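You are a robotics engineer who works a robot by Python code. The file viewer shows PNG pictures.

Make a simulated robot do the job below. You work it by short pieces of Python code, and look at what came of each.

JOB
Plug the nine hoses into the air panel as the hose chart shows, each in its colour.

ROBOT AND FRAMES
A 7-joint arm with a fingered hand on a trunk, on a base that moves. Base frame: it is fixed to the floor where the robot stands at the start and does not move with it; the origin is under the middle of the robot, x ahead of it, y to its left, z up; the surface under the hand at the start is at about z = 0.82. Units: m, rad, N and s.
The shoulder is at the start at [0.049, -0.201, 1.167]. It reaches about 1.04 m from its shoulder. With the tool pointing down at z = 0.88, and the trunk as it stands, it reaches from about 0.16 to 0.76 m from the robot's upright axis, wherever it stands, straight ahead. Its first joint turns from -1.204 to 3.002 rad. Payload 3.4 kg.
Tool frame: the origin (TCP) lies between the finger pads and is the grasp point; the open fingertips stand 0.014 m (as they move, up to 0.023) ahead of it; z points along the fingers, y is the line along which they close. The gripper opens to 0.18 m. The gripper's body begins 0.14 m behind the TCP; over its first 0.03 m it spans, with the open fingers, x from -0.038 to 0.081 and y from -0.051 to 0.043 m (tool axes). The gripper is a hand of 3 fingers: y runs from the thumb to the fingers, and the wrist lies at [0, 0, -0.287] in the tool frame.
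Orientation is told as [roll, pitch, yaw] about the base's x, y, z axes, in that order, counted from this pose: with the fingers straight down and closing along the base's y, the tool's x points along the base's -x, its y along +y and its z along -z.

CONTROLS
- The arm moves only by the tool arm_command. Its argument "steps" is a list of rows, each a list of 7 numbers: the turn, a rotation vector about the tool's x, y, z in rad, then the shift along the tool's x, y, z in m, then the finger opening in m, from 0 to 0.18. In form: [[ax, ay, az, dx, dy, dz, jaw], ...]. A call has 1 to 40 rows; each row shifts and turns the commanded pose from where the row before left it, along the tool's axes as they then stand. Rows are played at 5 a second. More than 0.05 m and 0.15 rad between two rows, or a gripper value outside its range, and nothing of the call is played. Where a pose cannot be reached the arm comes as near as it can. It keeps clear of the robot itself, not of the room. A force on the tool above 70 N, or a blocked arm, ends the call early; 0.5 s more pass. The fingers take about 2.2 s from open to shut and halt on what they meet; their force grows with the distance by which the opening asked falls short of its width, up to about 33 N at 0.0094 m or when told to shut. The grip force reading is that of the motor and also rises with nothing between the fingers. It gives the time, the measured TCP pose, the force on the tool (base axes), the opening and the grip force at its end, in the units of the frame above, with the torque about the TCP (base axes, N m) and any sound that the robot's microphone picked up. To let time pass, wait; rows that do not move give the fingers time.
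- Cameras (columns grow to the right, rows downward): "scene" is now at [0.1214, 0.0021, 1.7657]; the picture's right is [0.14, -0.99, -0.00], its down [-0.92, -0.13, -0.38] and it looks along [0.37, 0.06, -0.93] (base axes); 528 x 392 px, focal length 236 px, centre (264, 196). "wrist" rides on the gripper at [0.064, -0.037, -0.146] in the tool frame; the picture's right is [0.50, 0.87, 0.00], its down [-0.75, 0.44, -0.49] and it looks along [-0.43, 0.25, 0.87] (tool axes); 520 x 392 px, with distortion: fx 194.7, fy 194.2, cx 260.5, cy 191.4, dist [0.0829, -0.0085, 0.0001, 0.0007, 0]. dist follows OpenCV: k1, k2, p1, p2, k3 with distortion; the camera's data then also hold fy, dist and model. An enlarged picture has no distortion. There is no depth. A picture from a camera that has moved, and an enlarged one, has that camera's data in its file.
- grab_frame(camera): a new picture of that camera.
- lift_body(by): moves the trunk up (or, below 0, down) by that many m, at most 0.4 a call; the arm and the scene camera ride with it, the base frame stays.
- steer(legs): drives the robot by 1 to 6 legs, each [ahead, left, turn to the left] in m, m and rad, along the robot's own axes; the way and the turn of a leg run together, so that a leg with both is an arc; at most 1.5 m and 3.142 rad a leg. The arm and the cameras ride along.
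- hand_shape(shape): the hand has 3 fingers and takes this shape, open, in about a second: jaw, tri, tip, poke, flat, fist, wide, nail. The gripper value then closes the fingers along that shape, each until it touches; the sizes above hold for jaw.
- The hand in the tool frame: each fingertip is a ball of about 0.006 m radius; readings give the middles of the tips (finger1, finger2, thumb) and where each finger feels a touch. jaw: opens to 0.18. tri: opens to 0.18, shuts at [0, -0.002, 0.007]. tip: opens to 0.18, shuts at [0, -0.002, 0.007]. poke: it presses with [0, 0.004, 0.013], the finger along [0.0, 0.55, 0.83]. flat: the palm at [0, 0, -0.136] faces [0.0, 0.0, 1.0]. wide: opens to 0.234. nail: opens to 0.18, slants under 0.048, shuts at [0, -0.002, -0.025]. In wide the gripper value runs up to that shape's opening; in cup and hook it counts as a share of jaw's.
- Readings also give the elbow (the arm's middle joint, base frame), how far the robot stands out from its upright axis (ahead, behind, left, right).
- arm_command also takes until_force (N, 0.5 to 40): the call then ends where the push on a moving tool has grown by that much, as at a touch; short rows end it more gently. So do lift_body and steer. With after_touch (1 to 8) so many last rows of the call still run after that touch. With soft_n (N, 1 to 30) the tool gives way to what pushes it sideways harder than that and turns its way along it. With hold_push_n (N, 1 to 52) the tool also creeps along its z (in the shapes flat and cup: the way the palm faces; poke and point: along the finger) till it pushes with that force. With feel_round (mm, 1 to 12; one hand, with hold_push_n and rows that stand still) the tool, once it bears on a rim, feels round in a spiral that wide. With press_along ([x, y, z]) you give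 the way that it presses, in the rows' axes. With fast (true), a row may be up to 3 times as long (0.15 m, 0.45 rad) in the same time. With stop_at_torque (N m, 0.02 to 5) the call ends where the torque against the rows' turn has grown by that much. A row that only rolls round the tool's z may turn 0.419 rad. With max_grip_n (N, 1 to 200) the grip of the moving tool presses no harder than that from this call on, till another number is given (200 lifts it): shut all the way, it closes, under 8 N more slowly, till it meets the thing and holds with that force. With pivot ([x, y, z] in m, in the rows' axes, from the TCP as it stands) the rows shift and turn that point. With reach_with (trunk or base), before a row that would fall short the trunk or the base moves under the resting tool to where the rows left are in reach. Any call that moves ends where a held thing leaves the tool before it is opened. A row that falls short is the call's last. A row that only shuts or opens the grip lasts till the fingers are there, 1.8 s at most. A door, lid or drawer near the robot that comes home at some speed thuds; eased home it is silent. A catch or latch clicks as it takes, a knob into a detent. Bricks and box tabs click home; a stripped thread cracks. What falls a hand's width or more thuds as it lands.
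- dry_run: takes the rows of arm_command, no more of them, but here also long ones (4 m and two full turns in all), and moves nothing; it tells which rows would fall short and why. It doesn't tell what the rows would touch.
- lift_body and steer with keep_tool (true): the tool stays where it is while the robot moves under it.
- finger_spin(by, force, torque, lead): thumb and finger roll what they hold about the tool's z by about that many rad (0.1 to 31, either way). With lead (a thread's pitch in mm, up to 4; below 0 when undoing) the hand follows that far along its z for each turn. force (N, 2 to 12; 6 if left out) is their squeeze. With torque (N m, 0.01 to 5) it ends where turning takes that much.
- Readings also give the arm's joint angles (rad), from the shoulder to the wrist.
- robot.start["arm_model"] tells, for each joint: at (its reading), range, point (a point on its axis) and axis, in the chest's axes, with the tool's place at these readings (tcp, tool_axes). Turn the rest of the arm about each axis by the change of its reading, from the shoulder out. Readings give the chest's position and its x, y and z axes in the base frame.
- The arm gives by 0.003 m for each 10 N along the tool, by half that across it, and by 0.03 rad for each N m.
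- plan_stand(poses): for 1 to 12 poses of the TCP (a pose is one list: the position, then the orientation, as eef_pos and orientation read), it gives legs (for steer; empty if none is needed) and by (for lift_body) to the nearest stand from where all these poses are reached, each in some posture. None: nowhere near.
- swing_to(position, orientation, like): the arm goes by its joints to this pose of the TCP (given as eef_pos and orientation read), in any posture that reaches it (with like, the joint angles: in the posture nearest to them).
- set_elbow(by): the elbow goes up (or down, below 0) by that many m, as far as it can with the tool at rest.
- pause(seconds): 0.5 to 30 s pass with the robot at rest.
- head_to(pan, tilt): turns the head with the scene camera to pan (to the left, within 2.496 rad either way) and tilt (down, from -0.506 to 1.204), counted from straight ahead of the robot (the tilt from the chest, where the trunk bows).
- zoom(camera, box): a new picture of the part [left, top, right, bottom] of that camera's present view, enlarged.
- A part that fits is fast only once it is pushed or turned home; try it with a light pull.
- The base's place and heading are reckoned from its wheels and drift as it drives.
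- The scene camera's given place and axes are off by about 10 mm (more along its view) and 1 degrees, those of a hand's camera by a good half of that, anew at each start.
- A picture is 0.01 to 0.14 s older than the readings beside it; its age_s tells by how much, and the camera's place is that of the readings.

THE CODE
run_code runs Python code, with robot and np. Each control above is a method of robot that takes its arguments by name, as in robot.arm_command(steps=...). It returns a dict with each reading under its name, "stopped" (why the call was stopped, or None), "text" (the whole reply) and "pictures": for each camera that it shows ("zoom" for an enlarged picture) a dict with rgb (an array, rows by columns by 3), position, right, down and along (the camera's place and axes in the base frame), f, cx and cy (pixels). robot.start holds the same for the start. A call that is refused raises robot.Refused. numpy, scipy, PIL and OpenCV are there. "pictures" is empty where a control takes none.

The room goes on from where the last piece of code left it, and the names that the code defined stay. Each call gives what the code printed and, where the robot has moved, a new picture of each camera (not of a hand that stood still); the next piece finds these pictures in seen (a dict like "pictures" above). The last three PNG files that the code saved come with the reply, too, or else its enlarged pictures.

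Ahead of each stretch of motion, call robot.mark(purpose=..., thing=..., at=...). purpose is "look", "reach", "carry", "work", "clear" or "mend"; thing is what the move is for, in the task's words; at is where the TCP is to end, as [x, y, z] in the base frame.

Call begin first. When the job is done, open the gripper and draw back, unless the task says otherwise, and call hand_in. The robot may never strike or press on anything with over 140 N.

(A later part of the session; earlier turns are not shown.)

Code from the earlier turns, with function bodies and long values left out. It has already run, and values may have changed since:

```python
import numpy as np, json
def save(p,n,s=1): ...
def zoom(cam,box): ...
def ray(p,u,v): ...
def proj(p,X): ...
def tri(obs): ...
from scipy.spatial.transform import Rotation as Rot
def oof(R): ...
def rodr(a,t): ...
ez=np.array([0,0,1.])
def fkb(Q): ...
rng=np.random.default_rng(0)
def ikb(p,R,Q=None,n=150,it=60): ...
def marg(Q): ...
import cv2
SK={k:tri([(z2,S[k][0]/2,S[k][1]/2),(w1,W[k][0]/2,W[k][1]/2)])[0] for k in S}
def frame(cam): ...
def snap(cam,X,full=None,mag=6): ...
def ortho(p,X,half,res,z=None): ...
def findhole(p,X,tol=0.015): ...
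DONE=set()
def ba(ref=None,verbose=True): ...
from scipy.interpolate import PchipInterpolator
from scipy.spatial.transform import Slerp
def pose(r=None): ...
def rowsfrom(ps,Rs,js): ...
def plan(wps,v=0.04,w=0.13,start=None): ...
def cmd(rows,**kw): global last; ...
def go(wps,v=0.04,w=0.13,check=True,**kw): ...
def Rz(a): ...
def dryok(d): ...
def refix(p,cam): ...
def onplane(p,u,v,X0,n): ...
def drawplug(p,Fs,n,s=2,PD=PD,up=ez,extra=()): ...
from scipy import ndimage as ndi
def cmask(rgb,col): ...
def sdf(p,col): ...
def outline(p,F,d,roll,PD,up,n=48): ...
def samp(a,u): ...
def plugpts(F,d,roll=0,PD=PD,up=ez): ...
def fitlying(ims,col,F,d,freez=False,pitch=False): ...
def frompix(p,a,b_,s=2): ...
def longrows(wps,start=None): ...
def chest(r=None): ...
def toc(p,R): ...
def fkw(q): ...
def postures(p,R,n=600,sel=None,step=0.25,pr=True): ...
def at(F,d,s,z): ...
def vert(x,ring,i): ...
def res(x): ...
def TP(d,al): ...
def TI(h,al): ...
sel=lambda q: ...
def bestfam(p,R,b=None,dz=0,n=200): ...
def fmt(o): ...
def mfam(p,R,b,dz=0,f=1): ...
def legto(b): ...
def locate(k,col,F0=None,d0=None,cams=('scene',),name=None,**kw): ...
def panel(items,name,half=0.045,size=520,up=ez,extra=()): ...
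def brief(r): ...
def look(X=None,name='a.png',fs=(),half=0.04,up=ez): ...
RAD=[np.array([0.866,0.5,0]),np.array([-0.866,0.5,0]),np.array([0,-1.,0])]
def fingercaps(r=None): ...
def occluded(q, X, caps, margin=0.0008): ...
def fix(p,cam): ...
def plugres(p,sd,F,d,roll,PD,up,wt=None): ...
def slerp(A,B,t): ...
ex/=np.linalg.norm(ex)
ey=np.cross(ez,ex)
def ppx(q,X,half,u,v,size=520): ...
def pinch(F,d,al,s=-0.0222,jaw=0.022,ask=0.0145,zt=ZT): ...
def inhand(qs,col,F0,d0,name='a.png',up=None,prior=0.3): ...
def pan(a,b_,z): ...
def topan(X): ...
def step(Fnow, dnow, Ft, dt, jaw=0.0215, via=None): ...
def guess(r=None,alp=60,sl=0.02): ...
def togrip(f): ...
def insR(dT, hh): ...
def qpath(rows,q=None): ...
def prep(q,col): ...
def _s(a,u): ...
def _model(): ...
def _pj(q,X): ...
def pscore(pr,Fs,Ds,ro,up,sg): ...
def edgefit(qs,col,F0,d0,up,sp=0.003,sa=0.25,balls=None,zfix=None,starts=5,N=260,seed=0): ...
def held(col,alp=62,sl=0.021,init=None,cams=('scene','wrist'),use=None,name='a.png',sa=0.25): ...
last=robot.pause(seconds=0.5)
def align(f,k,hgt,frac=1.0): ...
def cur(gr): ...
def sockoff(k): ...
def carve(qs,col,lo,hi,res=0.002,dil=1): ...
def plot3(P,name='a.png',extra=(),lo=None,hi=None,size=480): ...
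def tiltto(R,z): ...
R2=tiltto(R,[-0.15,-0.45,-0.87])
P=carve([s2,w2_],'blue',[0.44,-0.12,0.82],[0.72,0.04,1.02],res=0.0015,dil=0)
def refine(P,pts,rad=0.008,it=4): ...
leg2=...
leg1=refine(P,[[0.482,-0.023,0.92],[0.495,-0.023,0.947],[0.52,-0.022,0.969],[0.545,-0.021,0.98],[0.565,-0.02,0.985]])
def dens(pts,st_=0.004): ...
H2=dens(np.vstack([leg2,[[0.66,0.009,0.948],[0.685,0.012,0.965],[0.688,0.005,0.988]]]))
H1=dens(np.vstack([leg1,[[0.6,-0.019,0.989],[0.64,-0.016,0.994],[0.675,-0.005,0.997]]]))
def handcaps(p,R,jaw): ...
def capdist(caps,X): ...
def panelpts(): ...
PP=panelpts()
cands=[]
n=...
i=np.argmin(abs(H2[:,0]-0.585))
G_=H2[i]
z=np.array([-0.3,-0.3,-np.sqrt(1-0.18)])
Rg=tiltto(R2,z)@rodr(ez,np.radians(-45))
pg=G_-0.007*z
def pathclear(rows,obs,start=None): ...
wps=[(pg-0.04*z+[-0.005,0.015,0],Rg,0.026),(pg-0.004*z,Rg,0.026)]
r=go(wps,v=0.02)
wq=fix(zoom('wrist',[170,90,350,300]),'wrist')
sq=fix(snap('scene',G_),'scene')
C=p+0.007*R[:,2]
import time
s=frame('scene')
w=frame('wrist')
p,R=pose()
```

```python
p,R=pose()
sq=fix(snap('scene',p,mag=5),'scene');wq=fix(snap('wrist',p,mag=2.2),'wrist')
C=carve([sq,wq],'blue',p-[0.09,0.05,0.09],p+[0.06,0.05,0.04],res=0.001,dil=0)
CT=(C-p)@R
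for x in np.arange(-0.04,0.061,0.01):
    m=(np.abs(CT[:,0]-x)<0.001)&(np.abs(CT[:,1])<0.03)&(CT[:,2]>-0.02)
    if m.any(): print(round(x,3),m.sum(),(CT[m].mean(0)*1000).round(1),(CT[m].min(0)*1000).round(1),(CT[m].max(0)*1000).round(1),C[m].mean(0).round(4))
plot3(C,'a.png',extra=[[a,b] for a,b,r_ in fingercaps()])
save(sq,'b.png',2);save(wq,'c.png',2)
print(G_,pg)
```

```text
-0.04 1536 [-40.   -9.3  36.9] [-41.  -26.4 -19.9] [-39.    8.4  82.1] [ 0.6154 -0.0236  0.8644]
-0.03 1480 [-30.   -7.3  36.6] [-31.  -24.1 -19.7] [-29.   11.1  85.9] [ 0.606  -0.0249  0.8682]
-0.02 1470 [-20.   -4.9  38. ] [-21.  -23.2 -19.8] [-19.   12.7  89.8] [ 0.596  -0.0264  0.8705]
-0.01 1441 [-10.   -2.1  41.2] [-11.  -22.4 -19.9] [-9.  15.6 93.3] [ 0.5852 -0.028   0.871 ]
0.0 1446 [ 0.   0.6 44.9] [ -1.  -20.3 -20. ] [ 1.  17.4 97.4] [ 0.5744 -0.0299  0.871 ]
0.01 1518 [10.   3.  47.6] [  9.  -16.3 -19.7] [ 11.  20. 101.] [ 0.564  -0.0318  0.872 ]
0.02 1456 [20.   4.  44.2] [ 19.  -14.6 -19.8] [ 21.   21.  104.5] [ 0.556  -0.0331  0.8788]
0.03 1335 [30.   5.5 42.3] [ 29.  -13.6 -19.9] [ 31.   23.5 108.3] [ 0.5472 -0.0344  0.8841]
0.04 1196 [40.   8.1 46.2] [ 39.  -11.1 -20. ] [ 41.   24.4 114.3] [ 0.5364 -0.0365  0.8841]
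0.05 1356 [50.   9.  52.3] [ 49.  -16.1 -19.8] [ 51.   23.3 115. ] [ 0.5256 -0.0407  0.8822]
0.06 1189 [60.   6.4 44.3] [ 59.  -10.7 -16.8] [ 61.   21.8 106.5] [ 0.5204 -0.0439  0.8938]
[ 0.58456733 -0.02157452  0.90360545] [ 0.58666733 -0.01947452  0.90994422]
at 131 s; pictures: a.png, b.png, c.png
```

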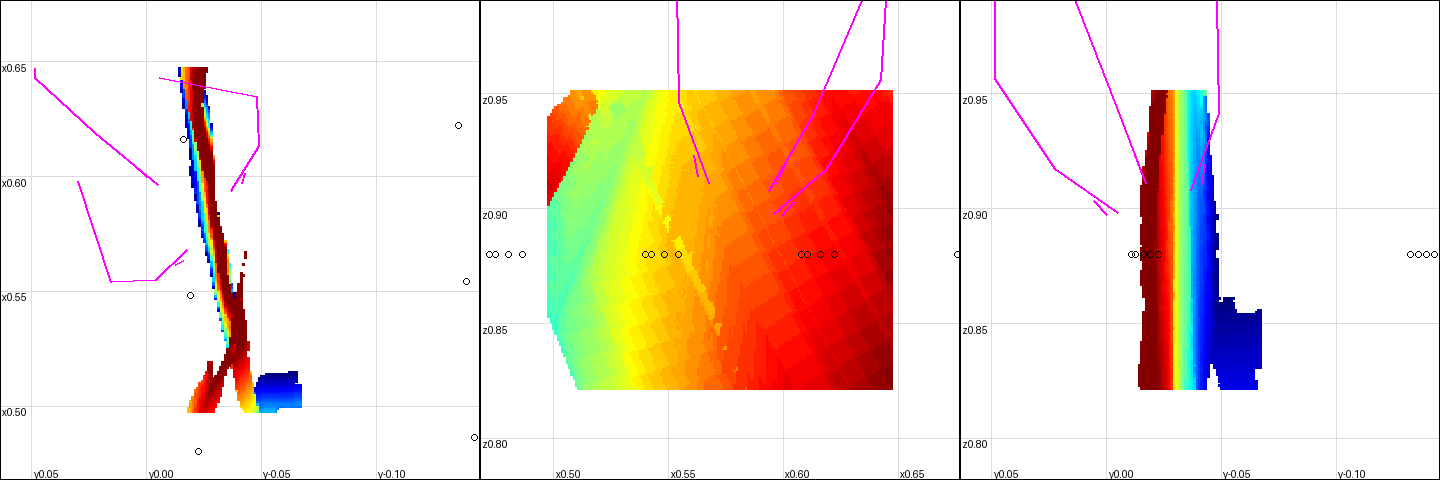

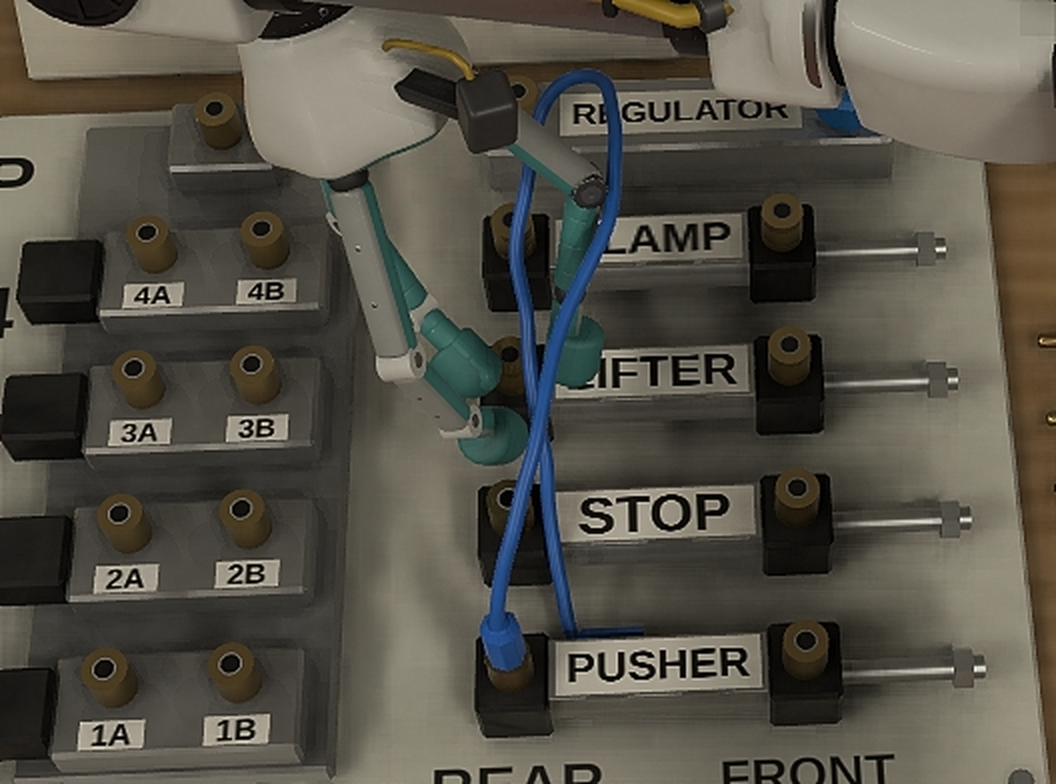

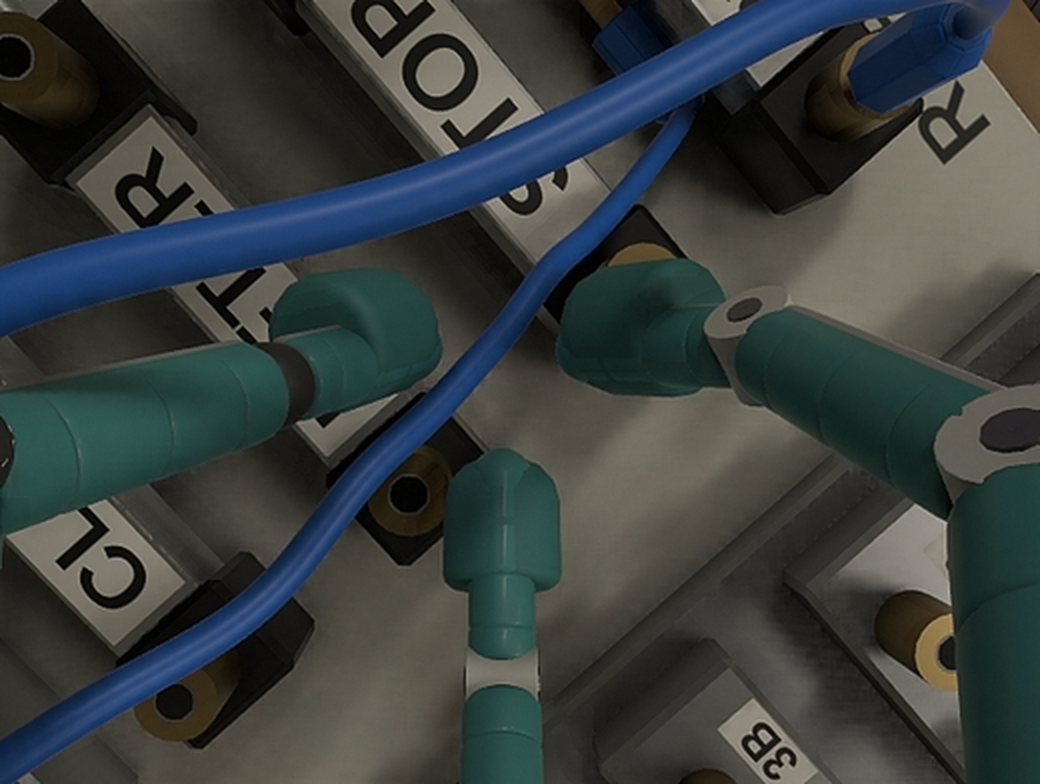

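```python
def hosewidth(q,col,step=8):
    a=q['rgb'].astype(np.float32)
    m=ndi.binary_opening(cmask(q['rgb'],col)[0],iterations=1)
    # soft alpha from chroma
    ch=a[...,2]-a[...,0] if col=='blue' else (a[...,1]-a[...,2] if col=='yellow' else a[...,0]-a[...,1])
    dt=ndi.distance_transform_edt(m);sm=ndi.gaussian_filter(dt,1.5)
    Hxx=ndi.gaussian_filter(dt,3,order=(0,2));Hyy=ndi.gaussian_filter(dt,3,order=(2,0));Hxy=ndi.gaussian_filter(dt,3,order=(1,1))
    out=[];used=np.zeros_like(m)
    idx=np.argsort(-sm.ravel())
    for i in idx[:int(m.sum())]:
        v,u=divmod(i,m.shape[1])
        if used[v,u] or sm[v,u]<2: continue
        w_,V=np.linalg.eigh([[Hxx[v,u],Hxy[v,u]],[Hxy[v,u],Hyy[v,u]]]);n=V[:,0];t=V[:,1]
        L=dt[v,u]*1.0+9;s=np.arange(-L,L,0.25)
        prof=np.mean([ndi.map_coordinates(ch,[v+s*n[1]+k*t[1],u+s*n[0]+k*t[0]],order=1) for k in range(-3,4)],0)
        g=np.gradient(ndi.gaussian_filter1d(prof,2));h=len(s)//2
        i0=np.argmax(g[:h]);i1=h+np.argmin(g[h:]);c=(s[i0]+s[i1])/2
        cv2.circle(used.view(np.uint8),(int(u),int(v)),int(max(step,dt[v,u]*1.3)),1,-1)
        if abs(c)>3: continue
        uu,vv=u+c*n[0],v+c*n[1]
        ang=np.arccos(np.clip(ray(q,uu+s[i0]*n[0]-c*n[0],vv+s[i0]*n[1]-c*n[1])@ray(q,uu+s[i1]*n[0]-c*n[0],vv+s[i1]*n[1]-c*n[1]),-1,1))
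        out.append((uu,vv,s[i1]-s[i0],ang))
    return np.array(out)
p,R=pose()
q=fix(snap('wrist',p+R@[0,0,0.007],mag=6),'wrist');save(q,'a.png',2)
o=hosewidth(q,'blue',14);o=o[np.argsort(o[:,0])]
for u,v,w_,an in o:
    X=q['position']+ray(q,u,v)*0.005/an;print(int(u),int(v),round(w_,1),X.round(4),((X-p)@R*1000).round(1))
print('calib near PR')
q2=fix(snap('wrist',SK['PR']+[0,0,0.04],mag=6),'wrist');save(q2,'b.png',2)
o=hosewidth(q2,'blue',14);o=o[np.argsort(o[:,0])]
for u,v,w_,an in o:
    X=q2['position']+ray(q2,u,v)*0.005/an;print(int(u),int(v),round(w_,1),X.round(4))
print(q['f'],proj(q2,SK['PR']+[0,0,0.031]))
```

```text
6 391 11.8 [ 0.7072 -0.0034  0.5598] [-243.4   20.   280.6]
23 364 47.5 [ 0.6129 -0.025   0.9441] [ -6.7 -22.4 -34.3]
42 339 47.5 [ 0.6096 -0.0257  0.9441] [ -3.6 -21.7 -33.1]
63 316 47.0 [ 0.6066 -0.0262  0.9429] [ -1.3 -20.7 -31. ]
85 295 46.5 [ 0.6035 -0.0265  0.9415] [  0.9 -19.4 -28.8]
90 2 6.0 [ 0.5599 -0.1903  0.0489] [-252.7   -6.4  843.6]
92 263 13.8 [ 0.6341 -0.0244  0.6401] [-142.4   18.2  235.4]
115 294 13.2 [ 0.6366 -0.0097  0.6246] [-155.3   32.8  244.5]
121 262 45.2 [ 0.5986 -0.0267  0.938 ] [  3.9 -17.1 -24. ]
144 241 44.0 [ 0.5954 -0.0269  0.9342] [  5.3 -15.3 -19.6]
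167 217 43.0 [ 0.5917 -0.0274  0.931 ] [  7.4 -13.7 -15.5]
185 196 42.0 [ 0.5886 -0.0278  0.9277] [  8.9 -12.4 -11.4]
203 176 41.8 [ 0.5854 -0.0284  0.9268] [ 11.5 -11.4  -9.5]
223 155 41.0 [ 0.5819 -0.0289  0.9241] [ 13.7 -10.   -5.9]
240 135 40.2 [ 0.5786 -0.0295  0.9214] [15.7 -8.8 -2.2]
256 114 39.5 [ 0.5752 -0.0303  0.9186] [17.8 -7.6  1.6]
277 82 38.8 [ 0.5702 -0.0317  0.9155] [21.3 -6.4  6.2]
280 108 2.2 [ 0.3308 -0.0024 -1.561 ] [-736.5  513.1 2318.6]
287 59 26.2 [ 0.5581 -0.0346  0.8425] [ 4.6  7.6 77. ]
298 69 20.0 [ 0.5485 -0.0321  0.7726] [-14.9  24.9 142.6]
307 45 38.5 [ 0.564 -0.033  0.914] [26.6 -4.8  9.8]
328 27 37.8 [ 0.5599 -0.0333  0.9106] [28.9 -2.8 14.2]
353 28 14.8 [ 0.5107 -0.0321  0.6616] [-25.   58.1 254.6]
calib near PR
63 208 73.8 [ 0.5354 -0.0349  0.9802]
86 349 13.0 [ 0.3377 -0.0065  0.603 ]
110 199 73.5 [ 0.5314 -0.0334  0.9789]
133 308 104.2 [ 0.5526 -0.0276  1.0094]
156 190 67.8 [ 0.5236 -0.0318  0.9718]
192 275 108.5 [ 0.5501 -0.0272  1.0108]
199 181 65.0 [ 0.5184 -0.0303  0.9689]
241 179 62.8 [ 0.5085 -0.0281  0.9591]
260 268 17.5 [3.469e-01 7.000e-04 7.213e-01]
261 279 6.0 [-0.2136  0.0826 -0.0962]
269 256 7.8 [0.0271 0.0383 0.2732]
276 197 56.0 [ 0.4876 -0.0236  0.933 ]
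278 166 25.5 [ 0.4073 -0.0226  0.8291]
285 224 17.8 [ 0.3    -0.0015  0.6752]
1168.6 [222.35866473 236.82993379]
at 131 s; pictures: a.png, b.png
```

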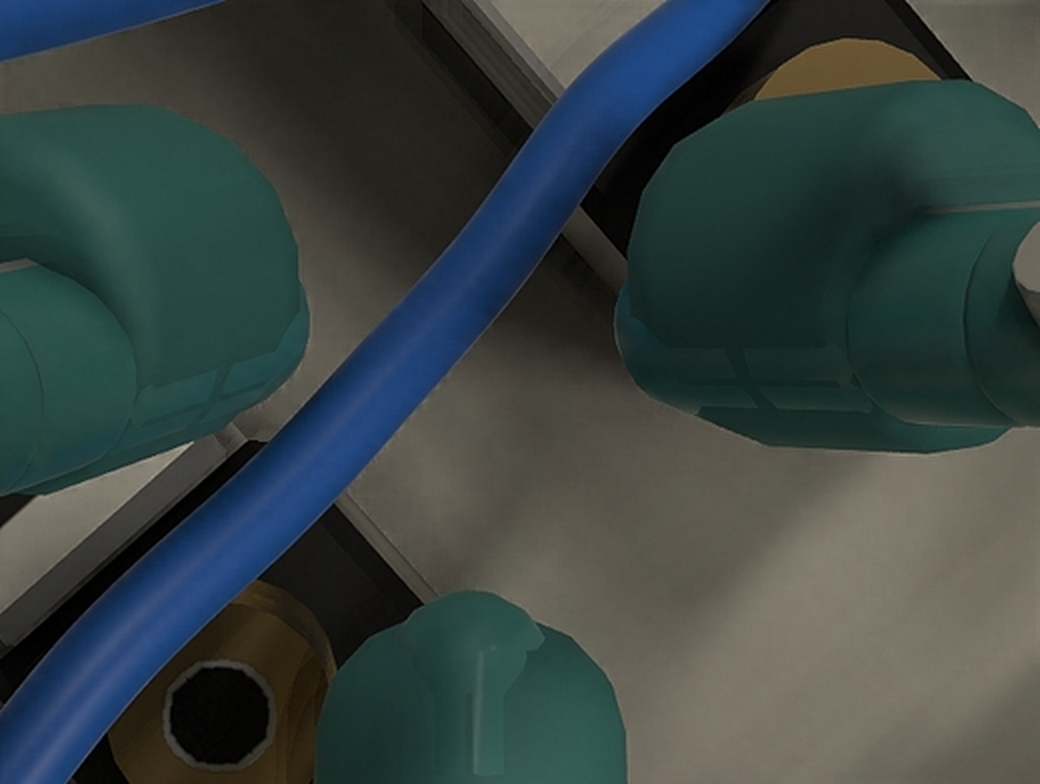

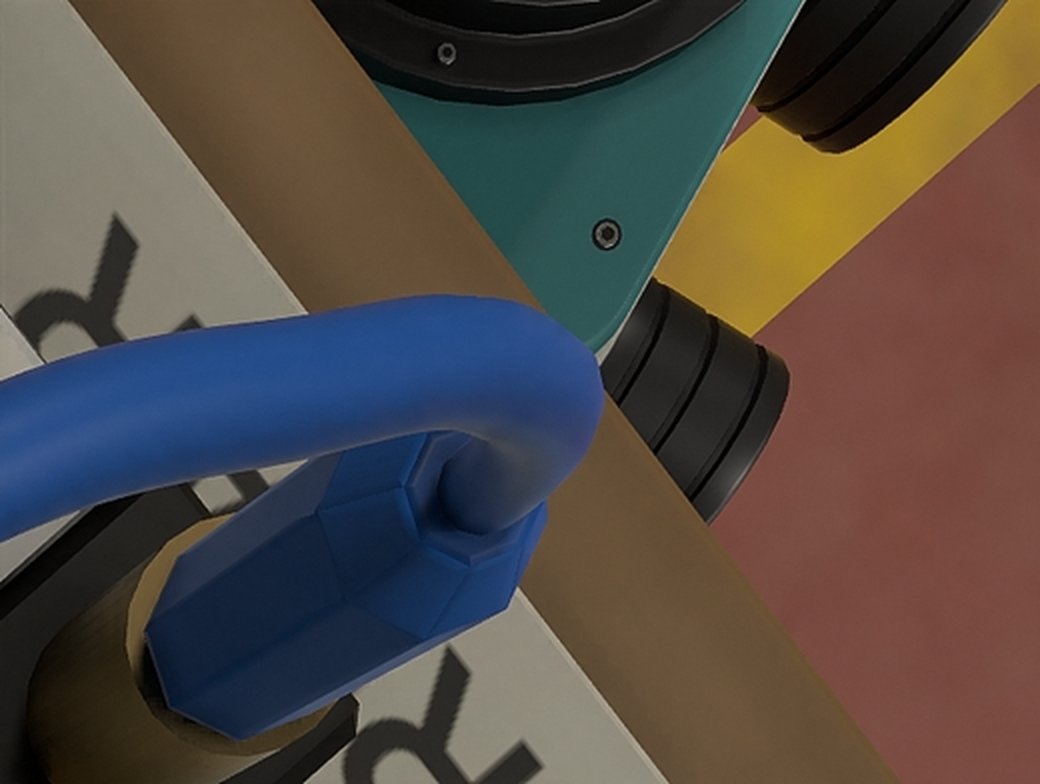

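```python
p,R=pose();T=p+R@[0.0025,-0.0068,0.0]
robot.mark(purpose='mend',thing='blue hose, free end lying between PUSHER and STOP',at=T.tolist())
js=[0.026,0.022,0.018,0.014,0.011,0.008,0.0045,0.0045]
fr=[0,0.35,0.7,0.9,1,1,1,1]
r=cmd(rowsfrom([p+(T-p)*f for f in fr],[R]*8,js),max_grip_n=6);brief(r)
p,R=pose();look(p,'a.png',half=0.035);save(frame('wrist'),'b.png',2)
```

```text
p [0.588, -0.0237, 0.9136] F [-0.1, -0.3, 0.6] T [0.02, 0.0, -0.01] w 0.009 g 6.0
  tipsG [[0.5, -7.8, 6.1], [6.7, 2.6, 7.0], [-8.6, 5.3, 6.3]]
  > mean force: [-0.25, 0.25, 0.26]
at 134 s; pictures: scene, wrist, a.png, b.png
```

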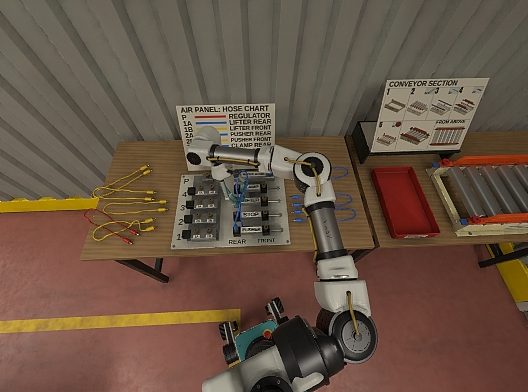

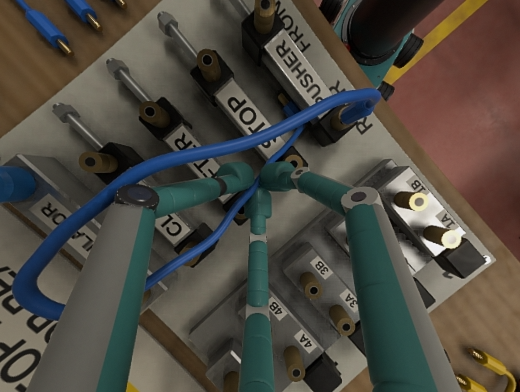

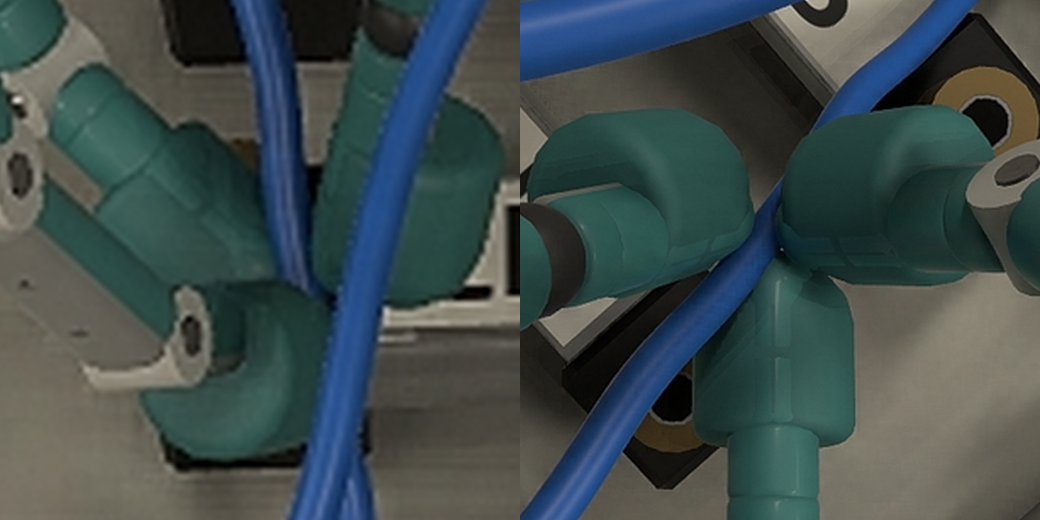

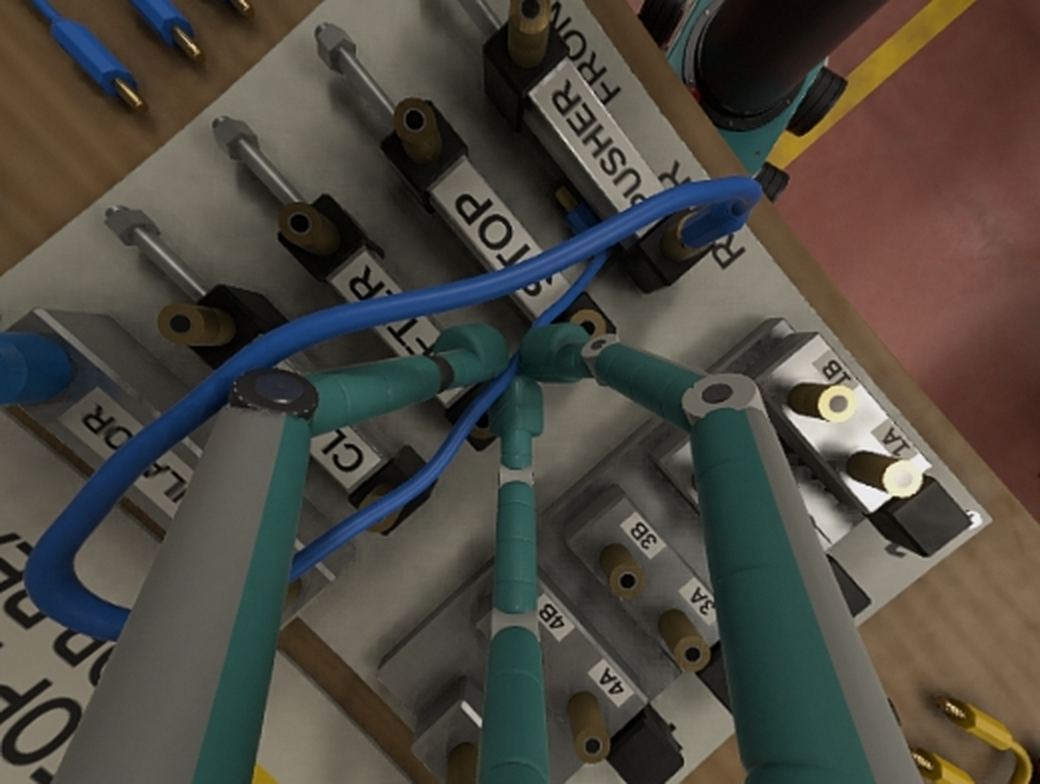

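```python
p,R=pose();print(SK['2A'])
nz=lambda v:np.array(v,float)/np.linalg.norm(v)
R1=tiltto(R,nz([-0.05,-0.25,-0.95]));R2=tiltto(R,nz([0.25,-0.2,-0.95]))
wps=[([0.565,-0.025,0.97],R1,None),([0.555,-0.015,1.045],R2,None),([0.555,0.09,1.065],R2,None)]
rows=plan(wps,0.02,0.06);print(len(rows),robot.dry_run(steps=rows)['text'])
robot.mark(purpose='carry',thing='free plug of the blue hose to 2A',at=[0.555,0.09,1.065])
r=go(wps,v=0.02,w=0.06);brief(r)
save(frame('wrist'),'b.png',2);p,R=pose();save(snap('scene',p-[0,0,0.08],mag=3.5),'a.png',2)
```

```text
[0.53996282 0.14030775 0.88024838]
15 every row is in reach
fingertips at the last pose, as now bent (base frame): [[0.55, 0.089, 1.058], [0.561, 0.095, 1.06], [0.561, 0.08, 1.063]]
went 15 rows; err mm [ 1.7 -0.6 -1.2] deg [-0.6  0.5  0.5] F [-3.1, -2.3, -9.8] stop None q [2.152, 0.204, -1.754, 1.632, 1.822, -1.719, -0.269]
  p [0.5567, 0.0894, 1.0638] F [-3.1, -2.3, -9.8] T [0.6, -0.28, -0.17] w 0.0056 g 4.7
  tipsG [[1.7, -7.7, 6.9], [6.9, 2.2, 6.8], [-7.6, 3.9, 6.7]]
at 138 s; pictures: scene, wrist, b.png, a.png
```

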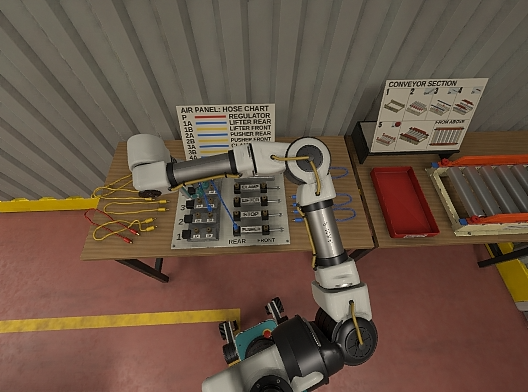

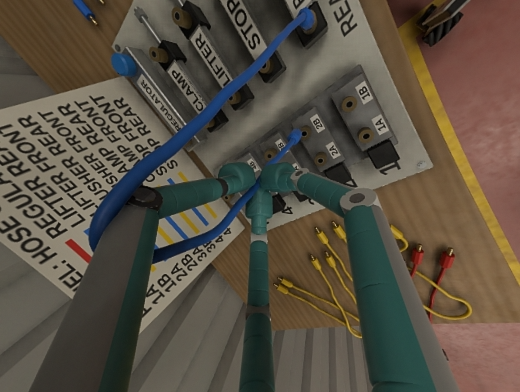

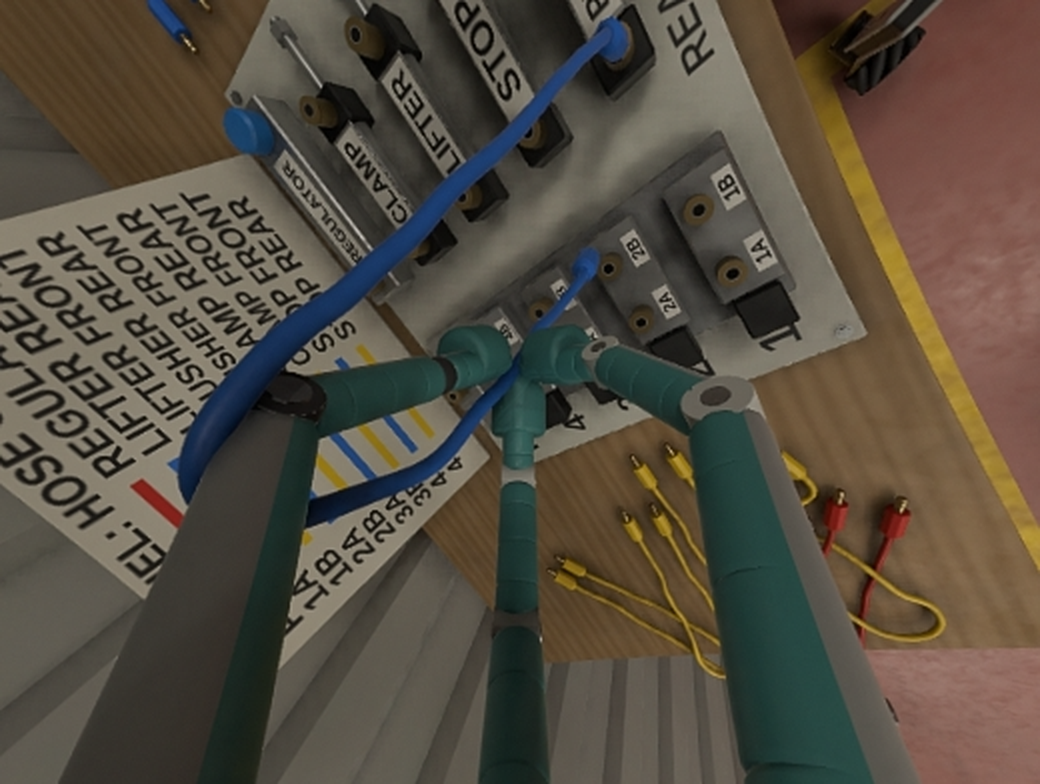

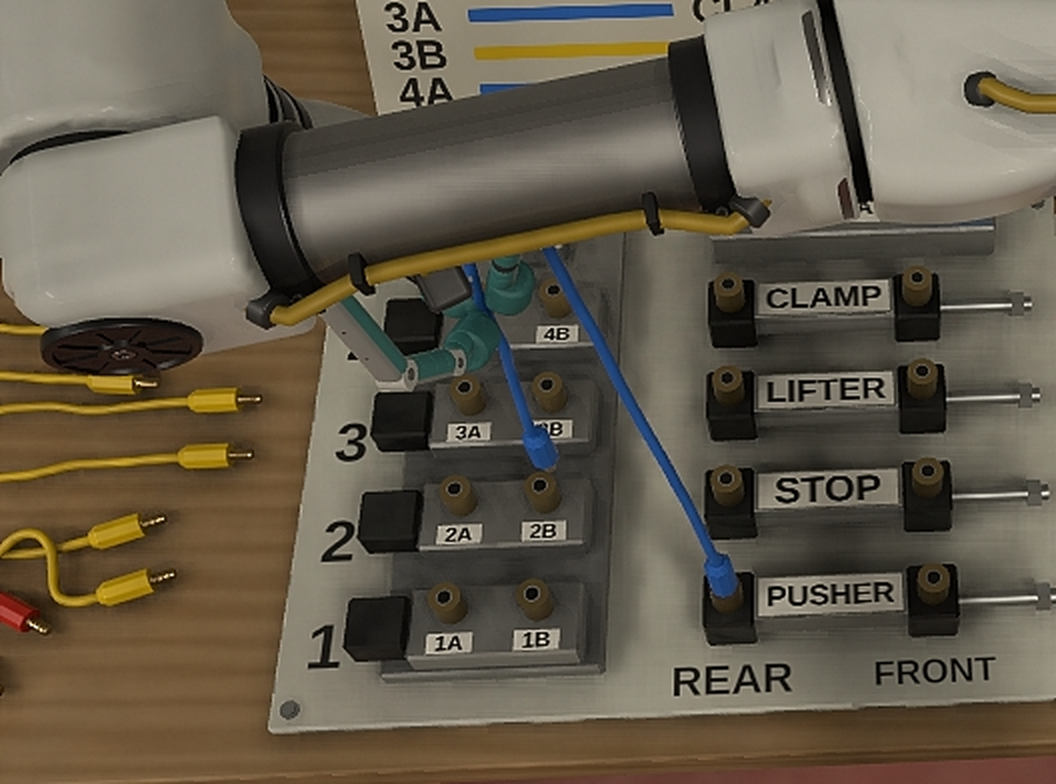

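```python
p,R=pose()
s=fix(frame('scene'),'scene');w=fix(frame('wrist'),'wrist')
a=fix(snap('scene',p-[0,0,0.08],mag=3.5),'scene')
X,e=tri([(a,540/2,446/2),(w,587/2,263/2)]);print(X,e)
qs=[fix(snap('scene',X),'scene'),fix(snap('wrist',X,mag=6),'wrist')]
f=edgefit(qs,'blue',X-[0,0,0.015],-ez,ex,sa=0.4);print(f)
panel([(q,[f],X) for q in qs],'a.png',half=0.035,up=ex)
q=fix(snap('scene',SK['PR']),'scene');q2=fix(snap('wrist',SK['PR']),'wrist')
panel([(qq,[(SK['PR'],-ez,0)],SK['PR']+[0,0,0.015]) for qq in (q,q2)],'b.png',half=0.035,up=ex)
```

```text
[0.5362289  0.07596097 0.94735079] [np.float64(0.0010118843494569504), np.float64(0.0010118843494569373)]
scores [np.float64(-15.4), np.float64(-18.9), np.float64(-20.3), np.float64(-21.1), np.float64(-21.3)] tip spread mm [0.  8.7 8.8 9.1 3.1] ang [ 0.  13.5 14.  14.   0.3]
(array([0.54569312, 0.08644041, 0.93142936]), array([ 0.410653  ,  0.21427332, -0.88625677]), np.float64(0.6072113595231833))
at 139 s; pictures: a.png, b.png
```

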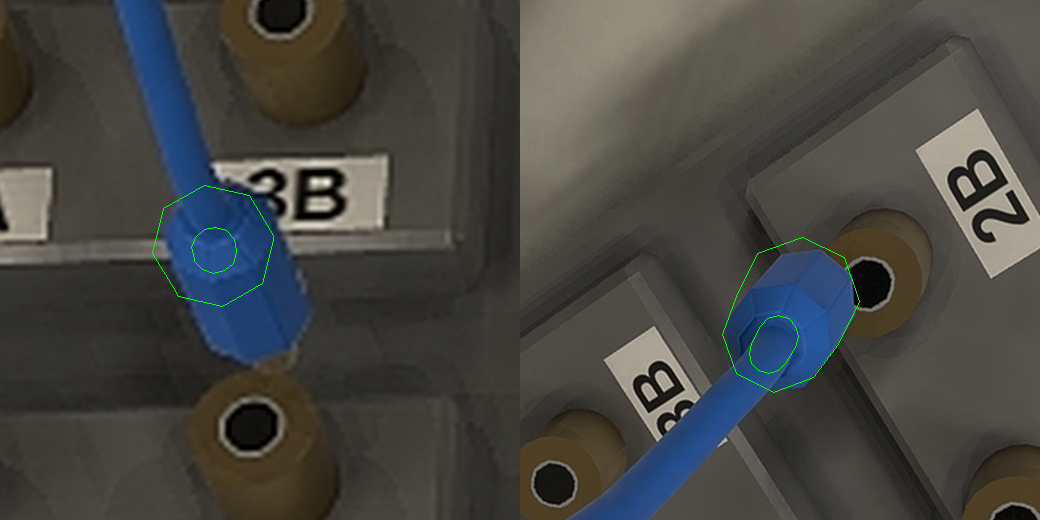

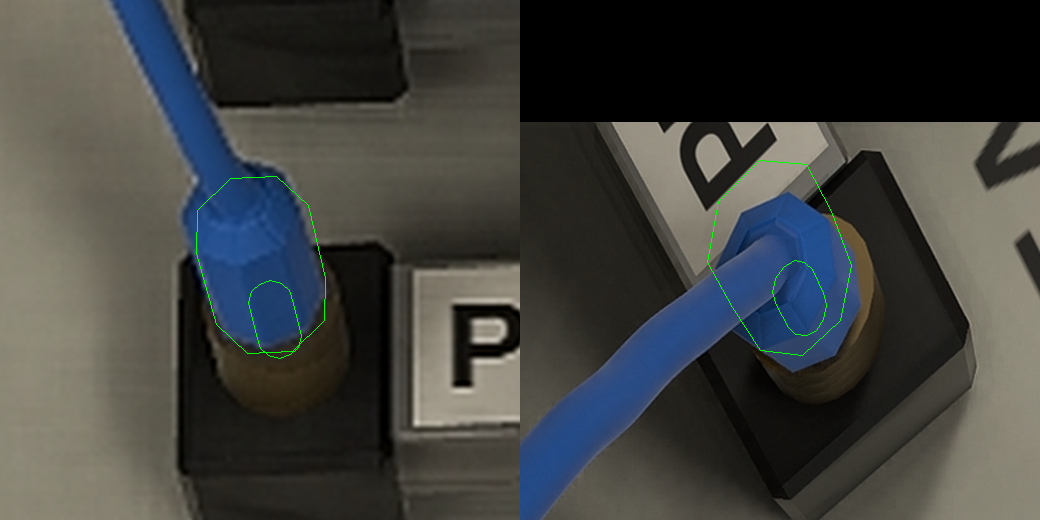

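```python
def pan2px(q,X,half,u,v,size=520):
    hp=half*q['f']/((X-q['position'])@q['along']);s=size/(2*hp);c=proj(q,X)*s
    return (int(c[0]-size/2)+u)/s,(int(c[1]-size/2)+v)/s
root,e=tri([(qs[0],*pan2px(qs[0],X,0.035,206,215)),(qs[1],*pan2px(qs[1],X,0.035,780-520,343))]);print(root,e)
p,R=pose();ring=p+R@[0,0,0.007];dh=nz(root-ring);print(dh,np.linalg.norm(root-ring))
f=edgefit(qs,'blue',root+0.031*dh,dh,ex,sa=0.15,sp=0.004);print(f)
panel([(q,[f],X) for q in qs],'a.png',half=0.035,up=ex)
for ang in (45,60,75):
  for fr in (0.5,1.0):
    ax_=np.cross(dh,-ez);Rv=rodr(nz(ax_),fr*np.arcsin(np.linalg.norm(ax_)));R2=Rz(-np.radians(ang))@Rv@R
    T=np.array([0.54,0.14,1.045])
    rows=plan([(T,R2,None)],0.02,0.08);print(ang,fr,R2[:,2].round(2),len(rows),robot.dry_run(steps=rows)['text'].split('\n')[0])
```

```text
[0.54183245 0.0845932  0.94864405] [np.float64(0.0009244483025053061), np.float64(0.0009244483025052101)]
[-0.15164218 -0.03152165 -0.98793271] 0.10984916475520189
scores [np.float64(2.7), np.float64(2.4), np.float64(1.9), np.float64(-4.9), np.float64(-14.6)] tip spread mm [0.  0.9 0.8 4.6 1.3] ang [0.  0.2 0.2 1.5 0.3]
(array([0.54466142, 0.08605326, 0.9118854 ]), array([ 0.01994997,  0.00472753, -0.9997898 ]), np.float64(0.33623698596976))
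45 0.5 [ 0.11 -0.36 -0.93] 10 every row is in reach
45 1.0 [ 0.17 -0.4  -0.9 ] 10 every row is in reach
60 0.5 [ 0.01 -0.37 -0.93] 14 every row is in reach
60 1.0 [ 0.06 -0.43 -0.9 ] 14 every row is in reach
75 0.5 [-0.09 -0.36 -0.93] 17 every row is in reach
75 1.0 [-0.05 -0.43 -0.9 ] 17 every row is in reach
at 139 s; pictures: scene, wrist, a.png
```

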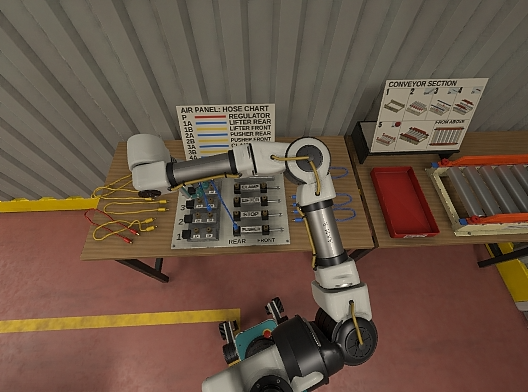

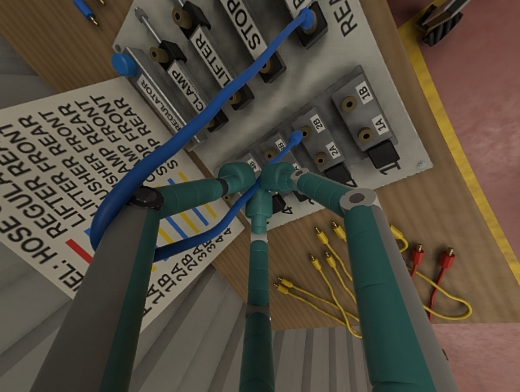

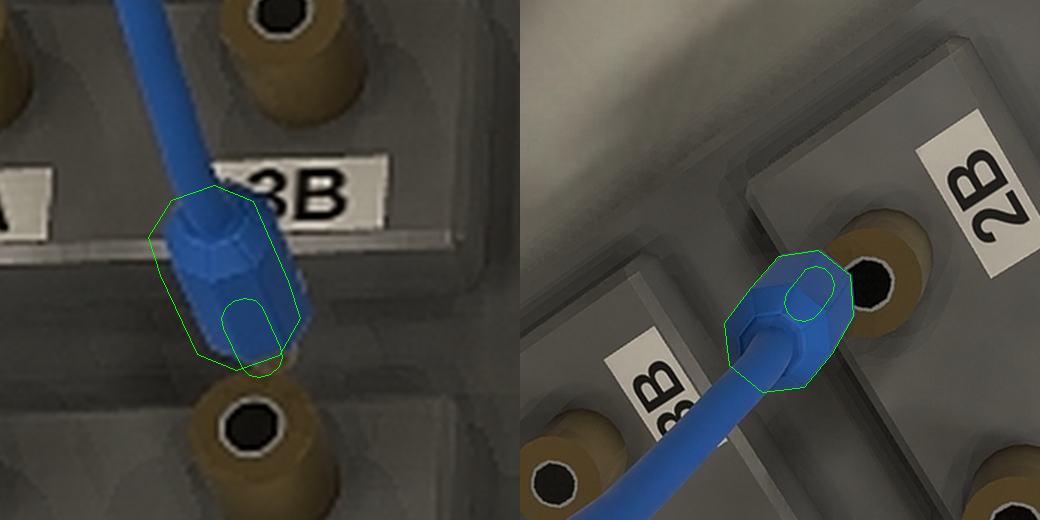

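```python
p,R=pose();ax_=np.cross(dh,-ez);Rv=rodr(nz(ax_),0.5*np.arcsin(np.linalg.norm(ax_)));R2=Rz(-np.radians(65))@Rv@R
T=np.array([0.5435,0.137,1.061])
robot.mark(purpose='carry',thing='free plug of the blue hose to 2A',at=T.tolist())
Rm=Slerp([0,1],Rot.from_matrix([R,R2]))(0.55).as_matrix()
r=go([([0.552,0.095,1.0625],Rm,None),(T,R2,None)],v=0.008,w=0.08);brief(r)
time.sleep(1.5)
save(frame('wrist'),'b.png',2);p,R=pose();save(snap('scene',p-[0,0,0.08],mag=3.5),'a.png',2)
```

```text
went 15 rows; err mm [ 0.1 -0.2 -0.7] deg [ 0.6 -0.5 -0.3] F [-0.1, -0.7, -0.3] stop None q [2.112, -0.168, -1.904, 0.93, 2.128, -1.925, 0.52]
  p [0.5436, 0.1368, 1.0603] F [-0.1, -0.7, -0.3] T [-0.01, -0.02, -0.01] w 0.0052 g 1.7
  tipsG [[-0.4, -6.1, 7.4], [7.6, 3.4, 6.4], [-7.8, 5.4, 8.0]]
at 143 s; pictures: scene, wrist, b.png, a.png
```

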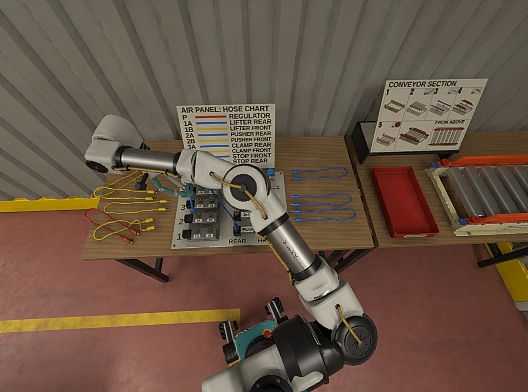

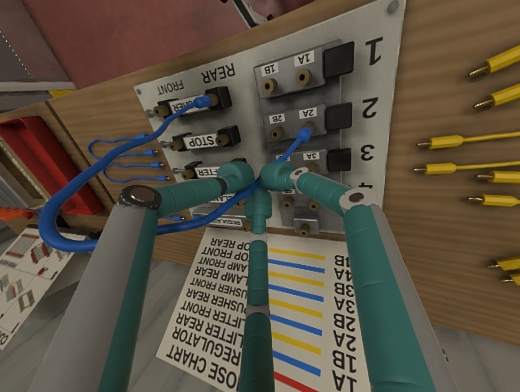

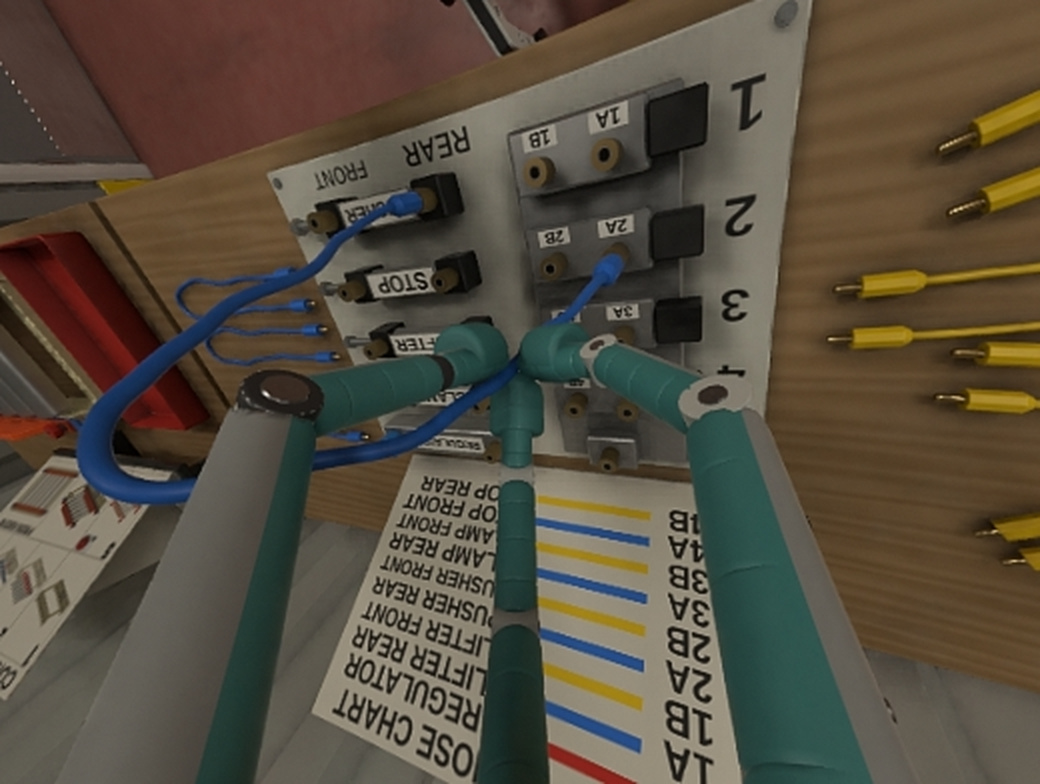

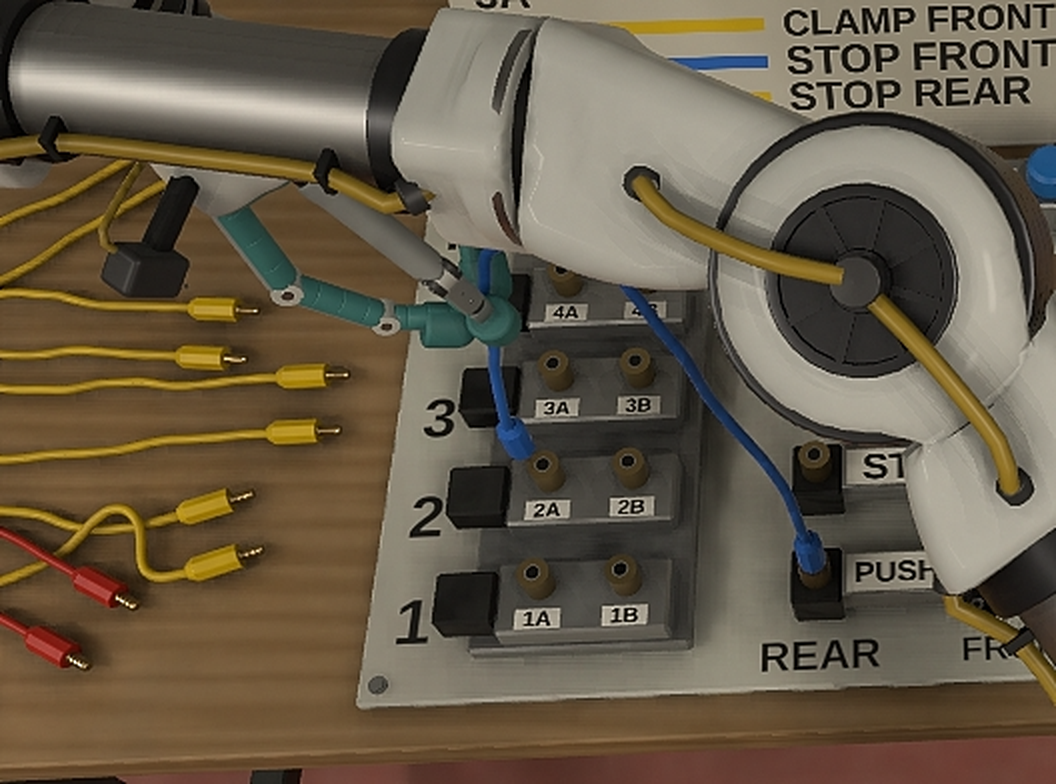

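```python
def localfix(cam,X,mag=6,n=5,thr=0.72,tol=0.005,verbose=True):
    # zoom on X, with the camera's aim corrected on the nearest free sockets
    full=fix(frame(cam),cam);E=[];W=[];ks=[]
    for k in sorted(SK,key=lambda k:np.linalg.norm((SK[k]-X)[:2])):
        if k in DONE or len(E)>=n or np.linalg.norm((SK[k]-X)[:2])>0.16: continue
        if (SK[k]-full['position'])@full['along']<0.03: continue
        z=snap(cam,SK[k],full,mag=6 if np.linalg.norm(SK[k]-full['position'])>0.22 else 4)
        if z is None: continue
        z=fix(z,cam);Y,s=findhole(z,SK[k],tol)
        if s>thr: E.append(Y-SK[k]);W.append(1/(0.03+np.linalg.norm((SK[k]-X)[:2]))**2);ks.append(k)
    q=fix(snap(cam,X,full,mag=mag),cam)
    if E:
        E=np.array(E);W=np.array(W);ok=np.linalg.norm(E-np.median(E,0),axis=1)<0.0012
        if not ok.any(): ok[:]=True
        e=(E[ok]*W[ok,None]).sum(0)/W[ok].sum();q=dict(q);q['position']=q['position']-e
        if verbose: print(cam,'offset',(e*1000).round(1),ks,(E[:,:2]*1000).round(1).tolist())
    return q
def hanging(col,X,k,d0=-ez,sa=0.04,sp=0.004,name='a.png'):
    qs=[localfix('scene',X),localfix('wrist',X)]
    f=edgefit(qs,col,X,d0,ex,sa=sa,sp=sp);tip=f[0]+0.0145*f[1]
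    print('F',f[0].round(4),'d',f[1].round(3),'tip - socket mm',((tip-SK[k])*1000).round(1))
    panel([(q,[f],X) for q in qs],name,half=0.035,up=ex);return f,qs
a=fix(snap('scene',p-[0,0,0.08],mag=3.5),'scene');w=fix(frame('wrist'),'wrist')
X,e=tri([(a,514/2,440/2),(w,608/2,269/2)]);print(X,e)
f,qs=hanging('blue',X-[0,0,0.015],'2A')
```

```text
[0.53526718 0.14627217 0.92296104] [np.float64(0.000283290461688014), np.float64(0.00028329046168791317)]
scene offset [ 0.1 -0.1  0. ] ['2A', '2B', '1A', '3A', '1B'] [[0.1, -0.1], [0.1, -0.0], [0.2, 0.0], [0.2, 0.0], [0.2, -0.0]]
wrist offset [-0.2 -0.2  0. ] ['2B', '1A', '1B', '4A', '4B'] [[-0.2, -0.3], [-0.3, -0.1], [-0.3, -0.3], [-0.0, 0.1], [0.1, -0.0]]
scores [np.float64(35.7), np.float64(35.6), np.float64(35.6), np.float64(35.3), np.float64(34.8)] tip spread mm [0.  0.1 0.1 0.1 0.1] ang [0.  0.1 0.1 0.1 0.2]
F [0.5367 0.1456 0.9095] d [ 0.003 -0.017 -1.   ] tip - socket mm [-3.2  5.  14.8]
at 143 s; pictures: a.png
```

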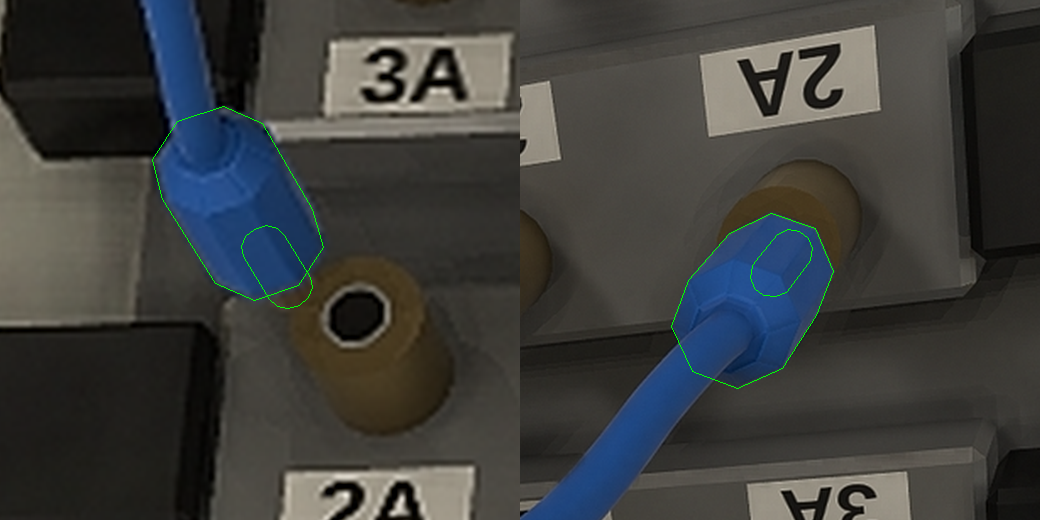

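```python
p,R=pose();dv=SK['2A']+[0,0,0.004]-(f[0]+0.0145*f[1])
robot.mark(purpose='carry',thing='free plug of the blue hose into 2A',at=(p+dv).tolist())
r=go([(p+dv,R,None)],v=0.003,check=False);time.sleep(2)
f,qs=hanging('blue',f[0]+dv,'2A',sp=0.002);brief(r)
```

```text
went 5 rows; err mm [-0.5  0.   0.9] deg [0. 0. 0.] F [1.1, -0.3, -1.7] stop None q [2.121, -0.155, -1.941, 0.962, 2.152, -1.892, 0.518]
scene offset [0.1 0.1 0. ] ['2B', '1A', '3A', '1B', '3B'] [[0.1, 0.0], [0.1, 0.1], [0.1, 0.1], [0.1, 0.0], [0.0, 0.1]]
wrist offset [0.1 1.  0. ] ['2B', '1A', '1B', '4A', '4B'] [[0.2, 0.9], [0.0, 1.2], [-0.0, 0.9], [0.4, 1.2], [0.4, 1.0]]
scores [np.float64(37.2), np.float64(37.2), np.float64(37.2), np.float64(37.0), np.float64(37.0)] tip spread mm [0.  0.  0.  0.  0.1] ang [0.  0.1 0.  0.  0.1]
F [0.5388 0.142  0.8987] d [-0.01   0.013 -1.   ] tip - socket mm [-1.3  1.8  3.9]
  p [0.5463, 0.1318, 1.0504] F [1.1, -0.3, -1.7] T [-0.03, 0.01, 0.0] w 0.0052 g 2.0
  tipsG [[-0.4, -6.1, 7.4], [7.6, 3.4, 6.4], [-7.8, 5.4, 8.0]]
at 145 s; pictures: scene, wrist, a.png
```

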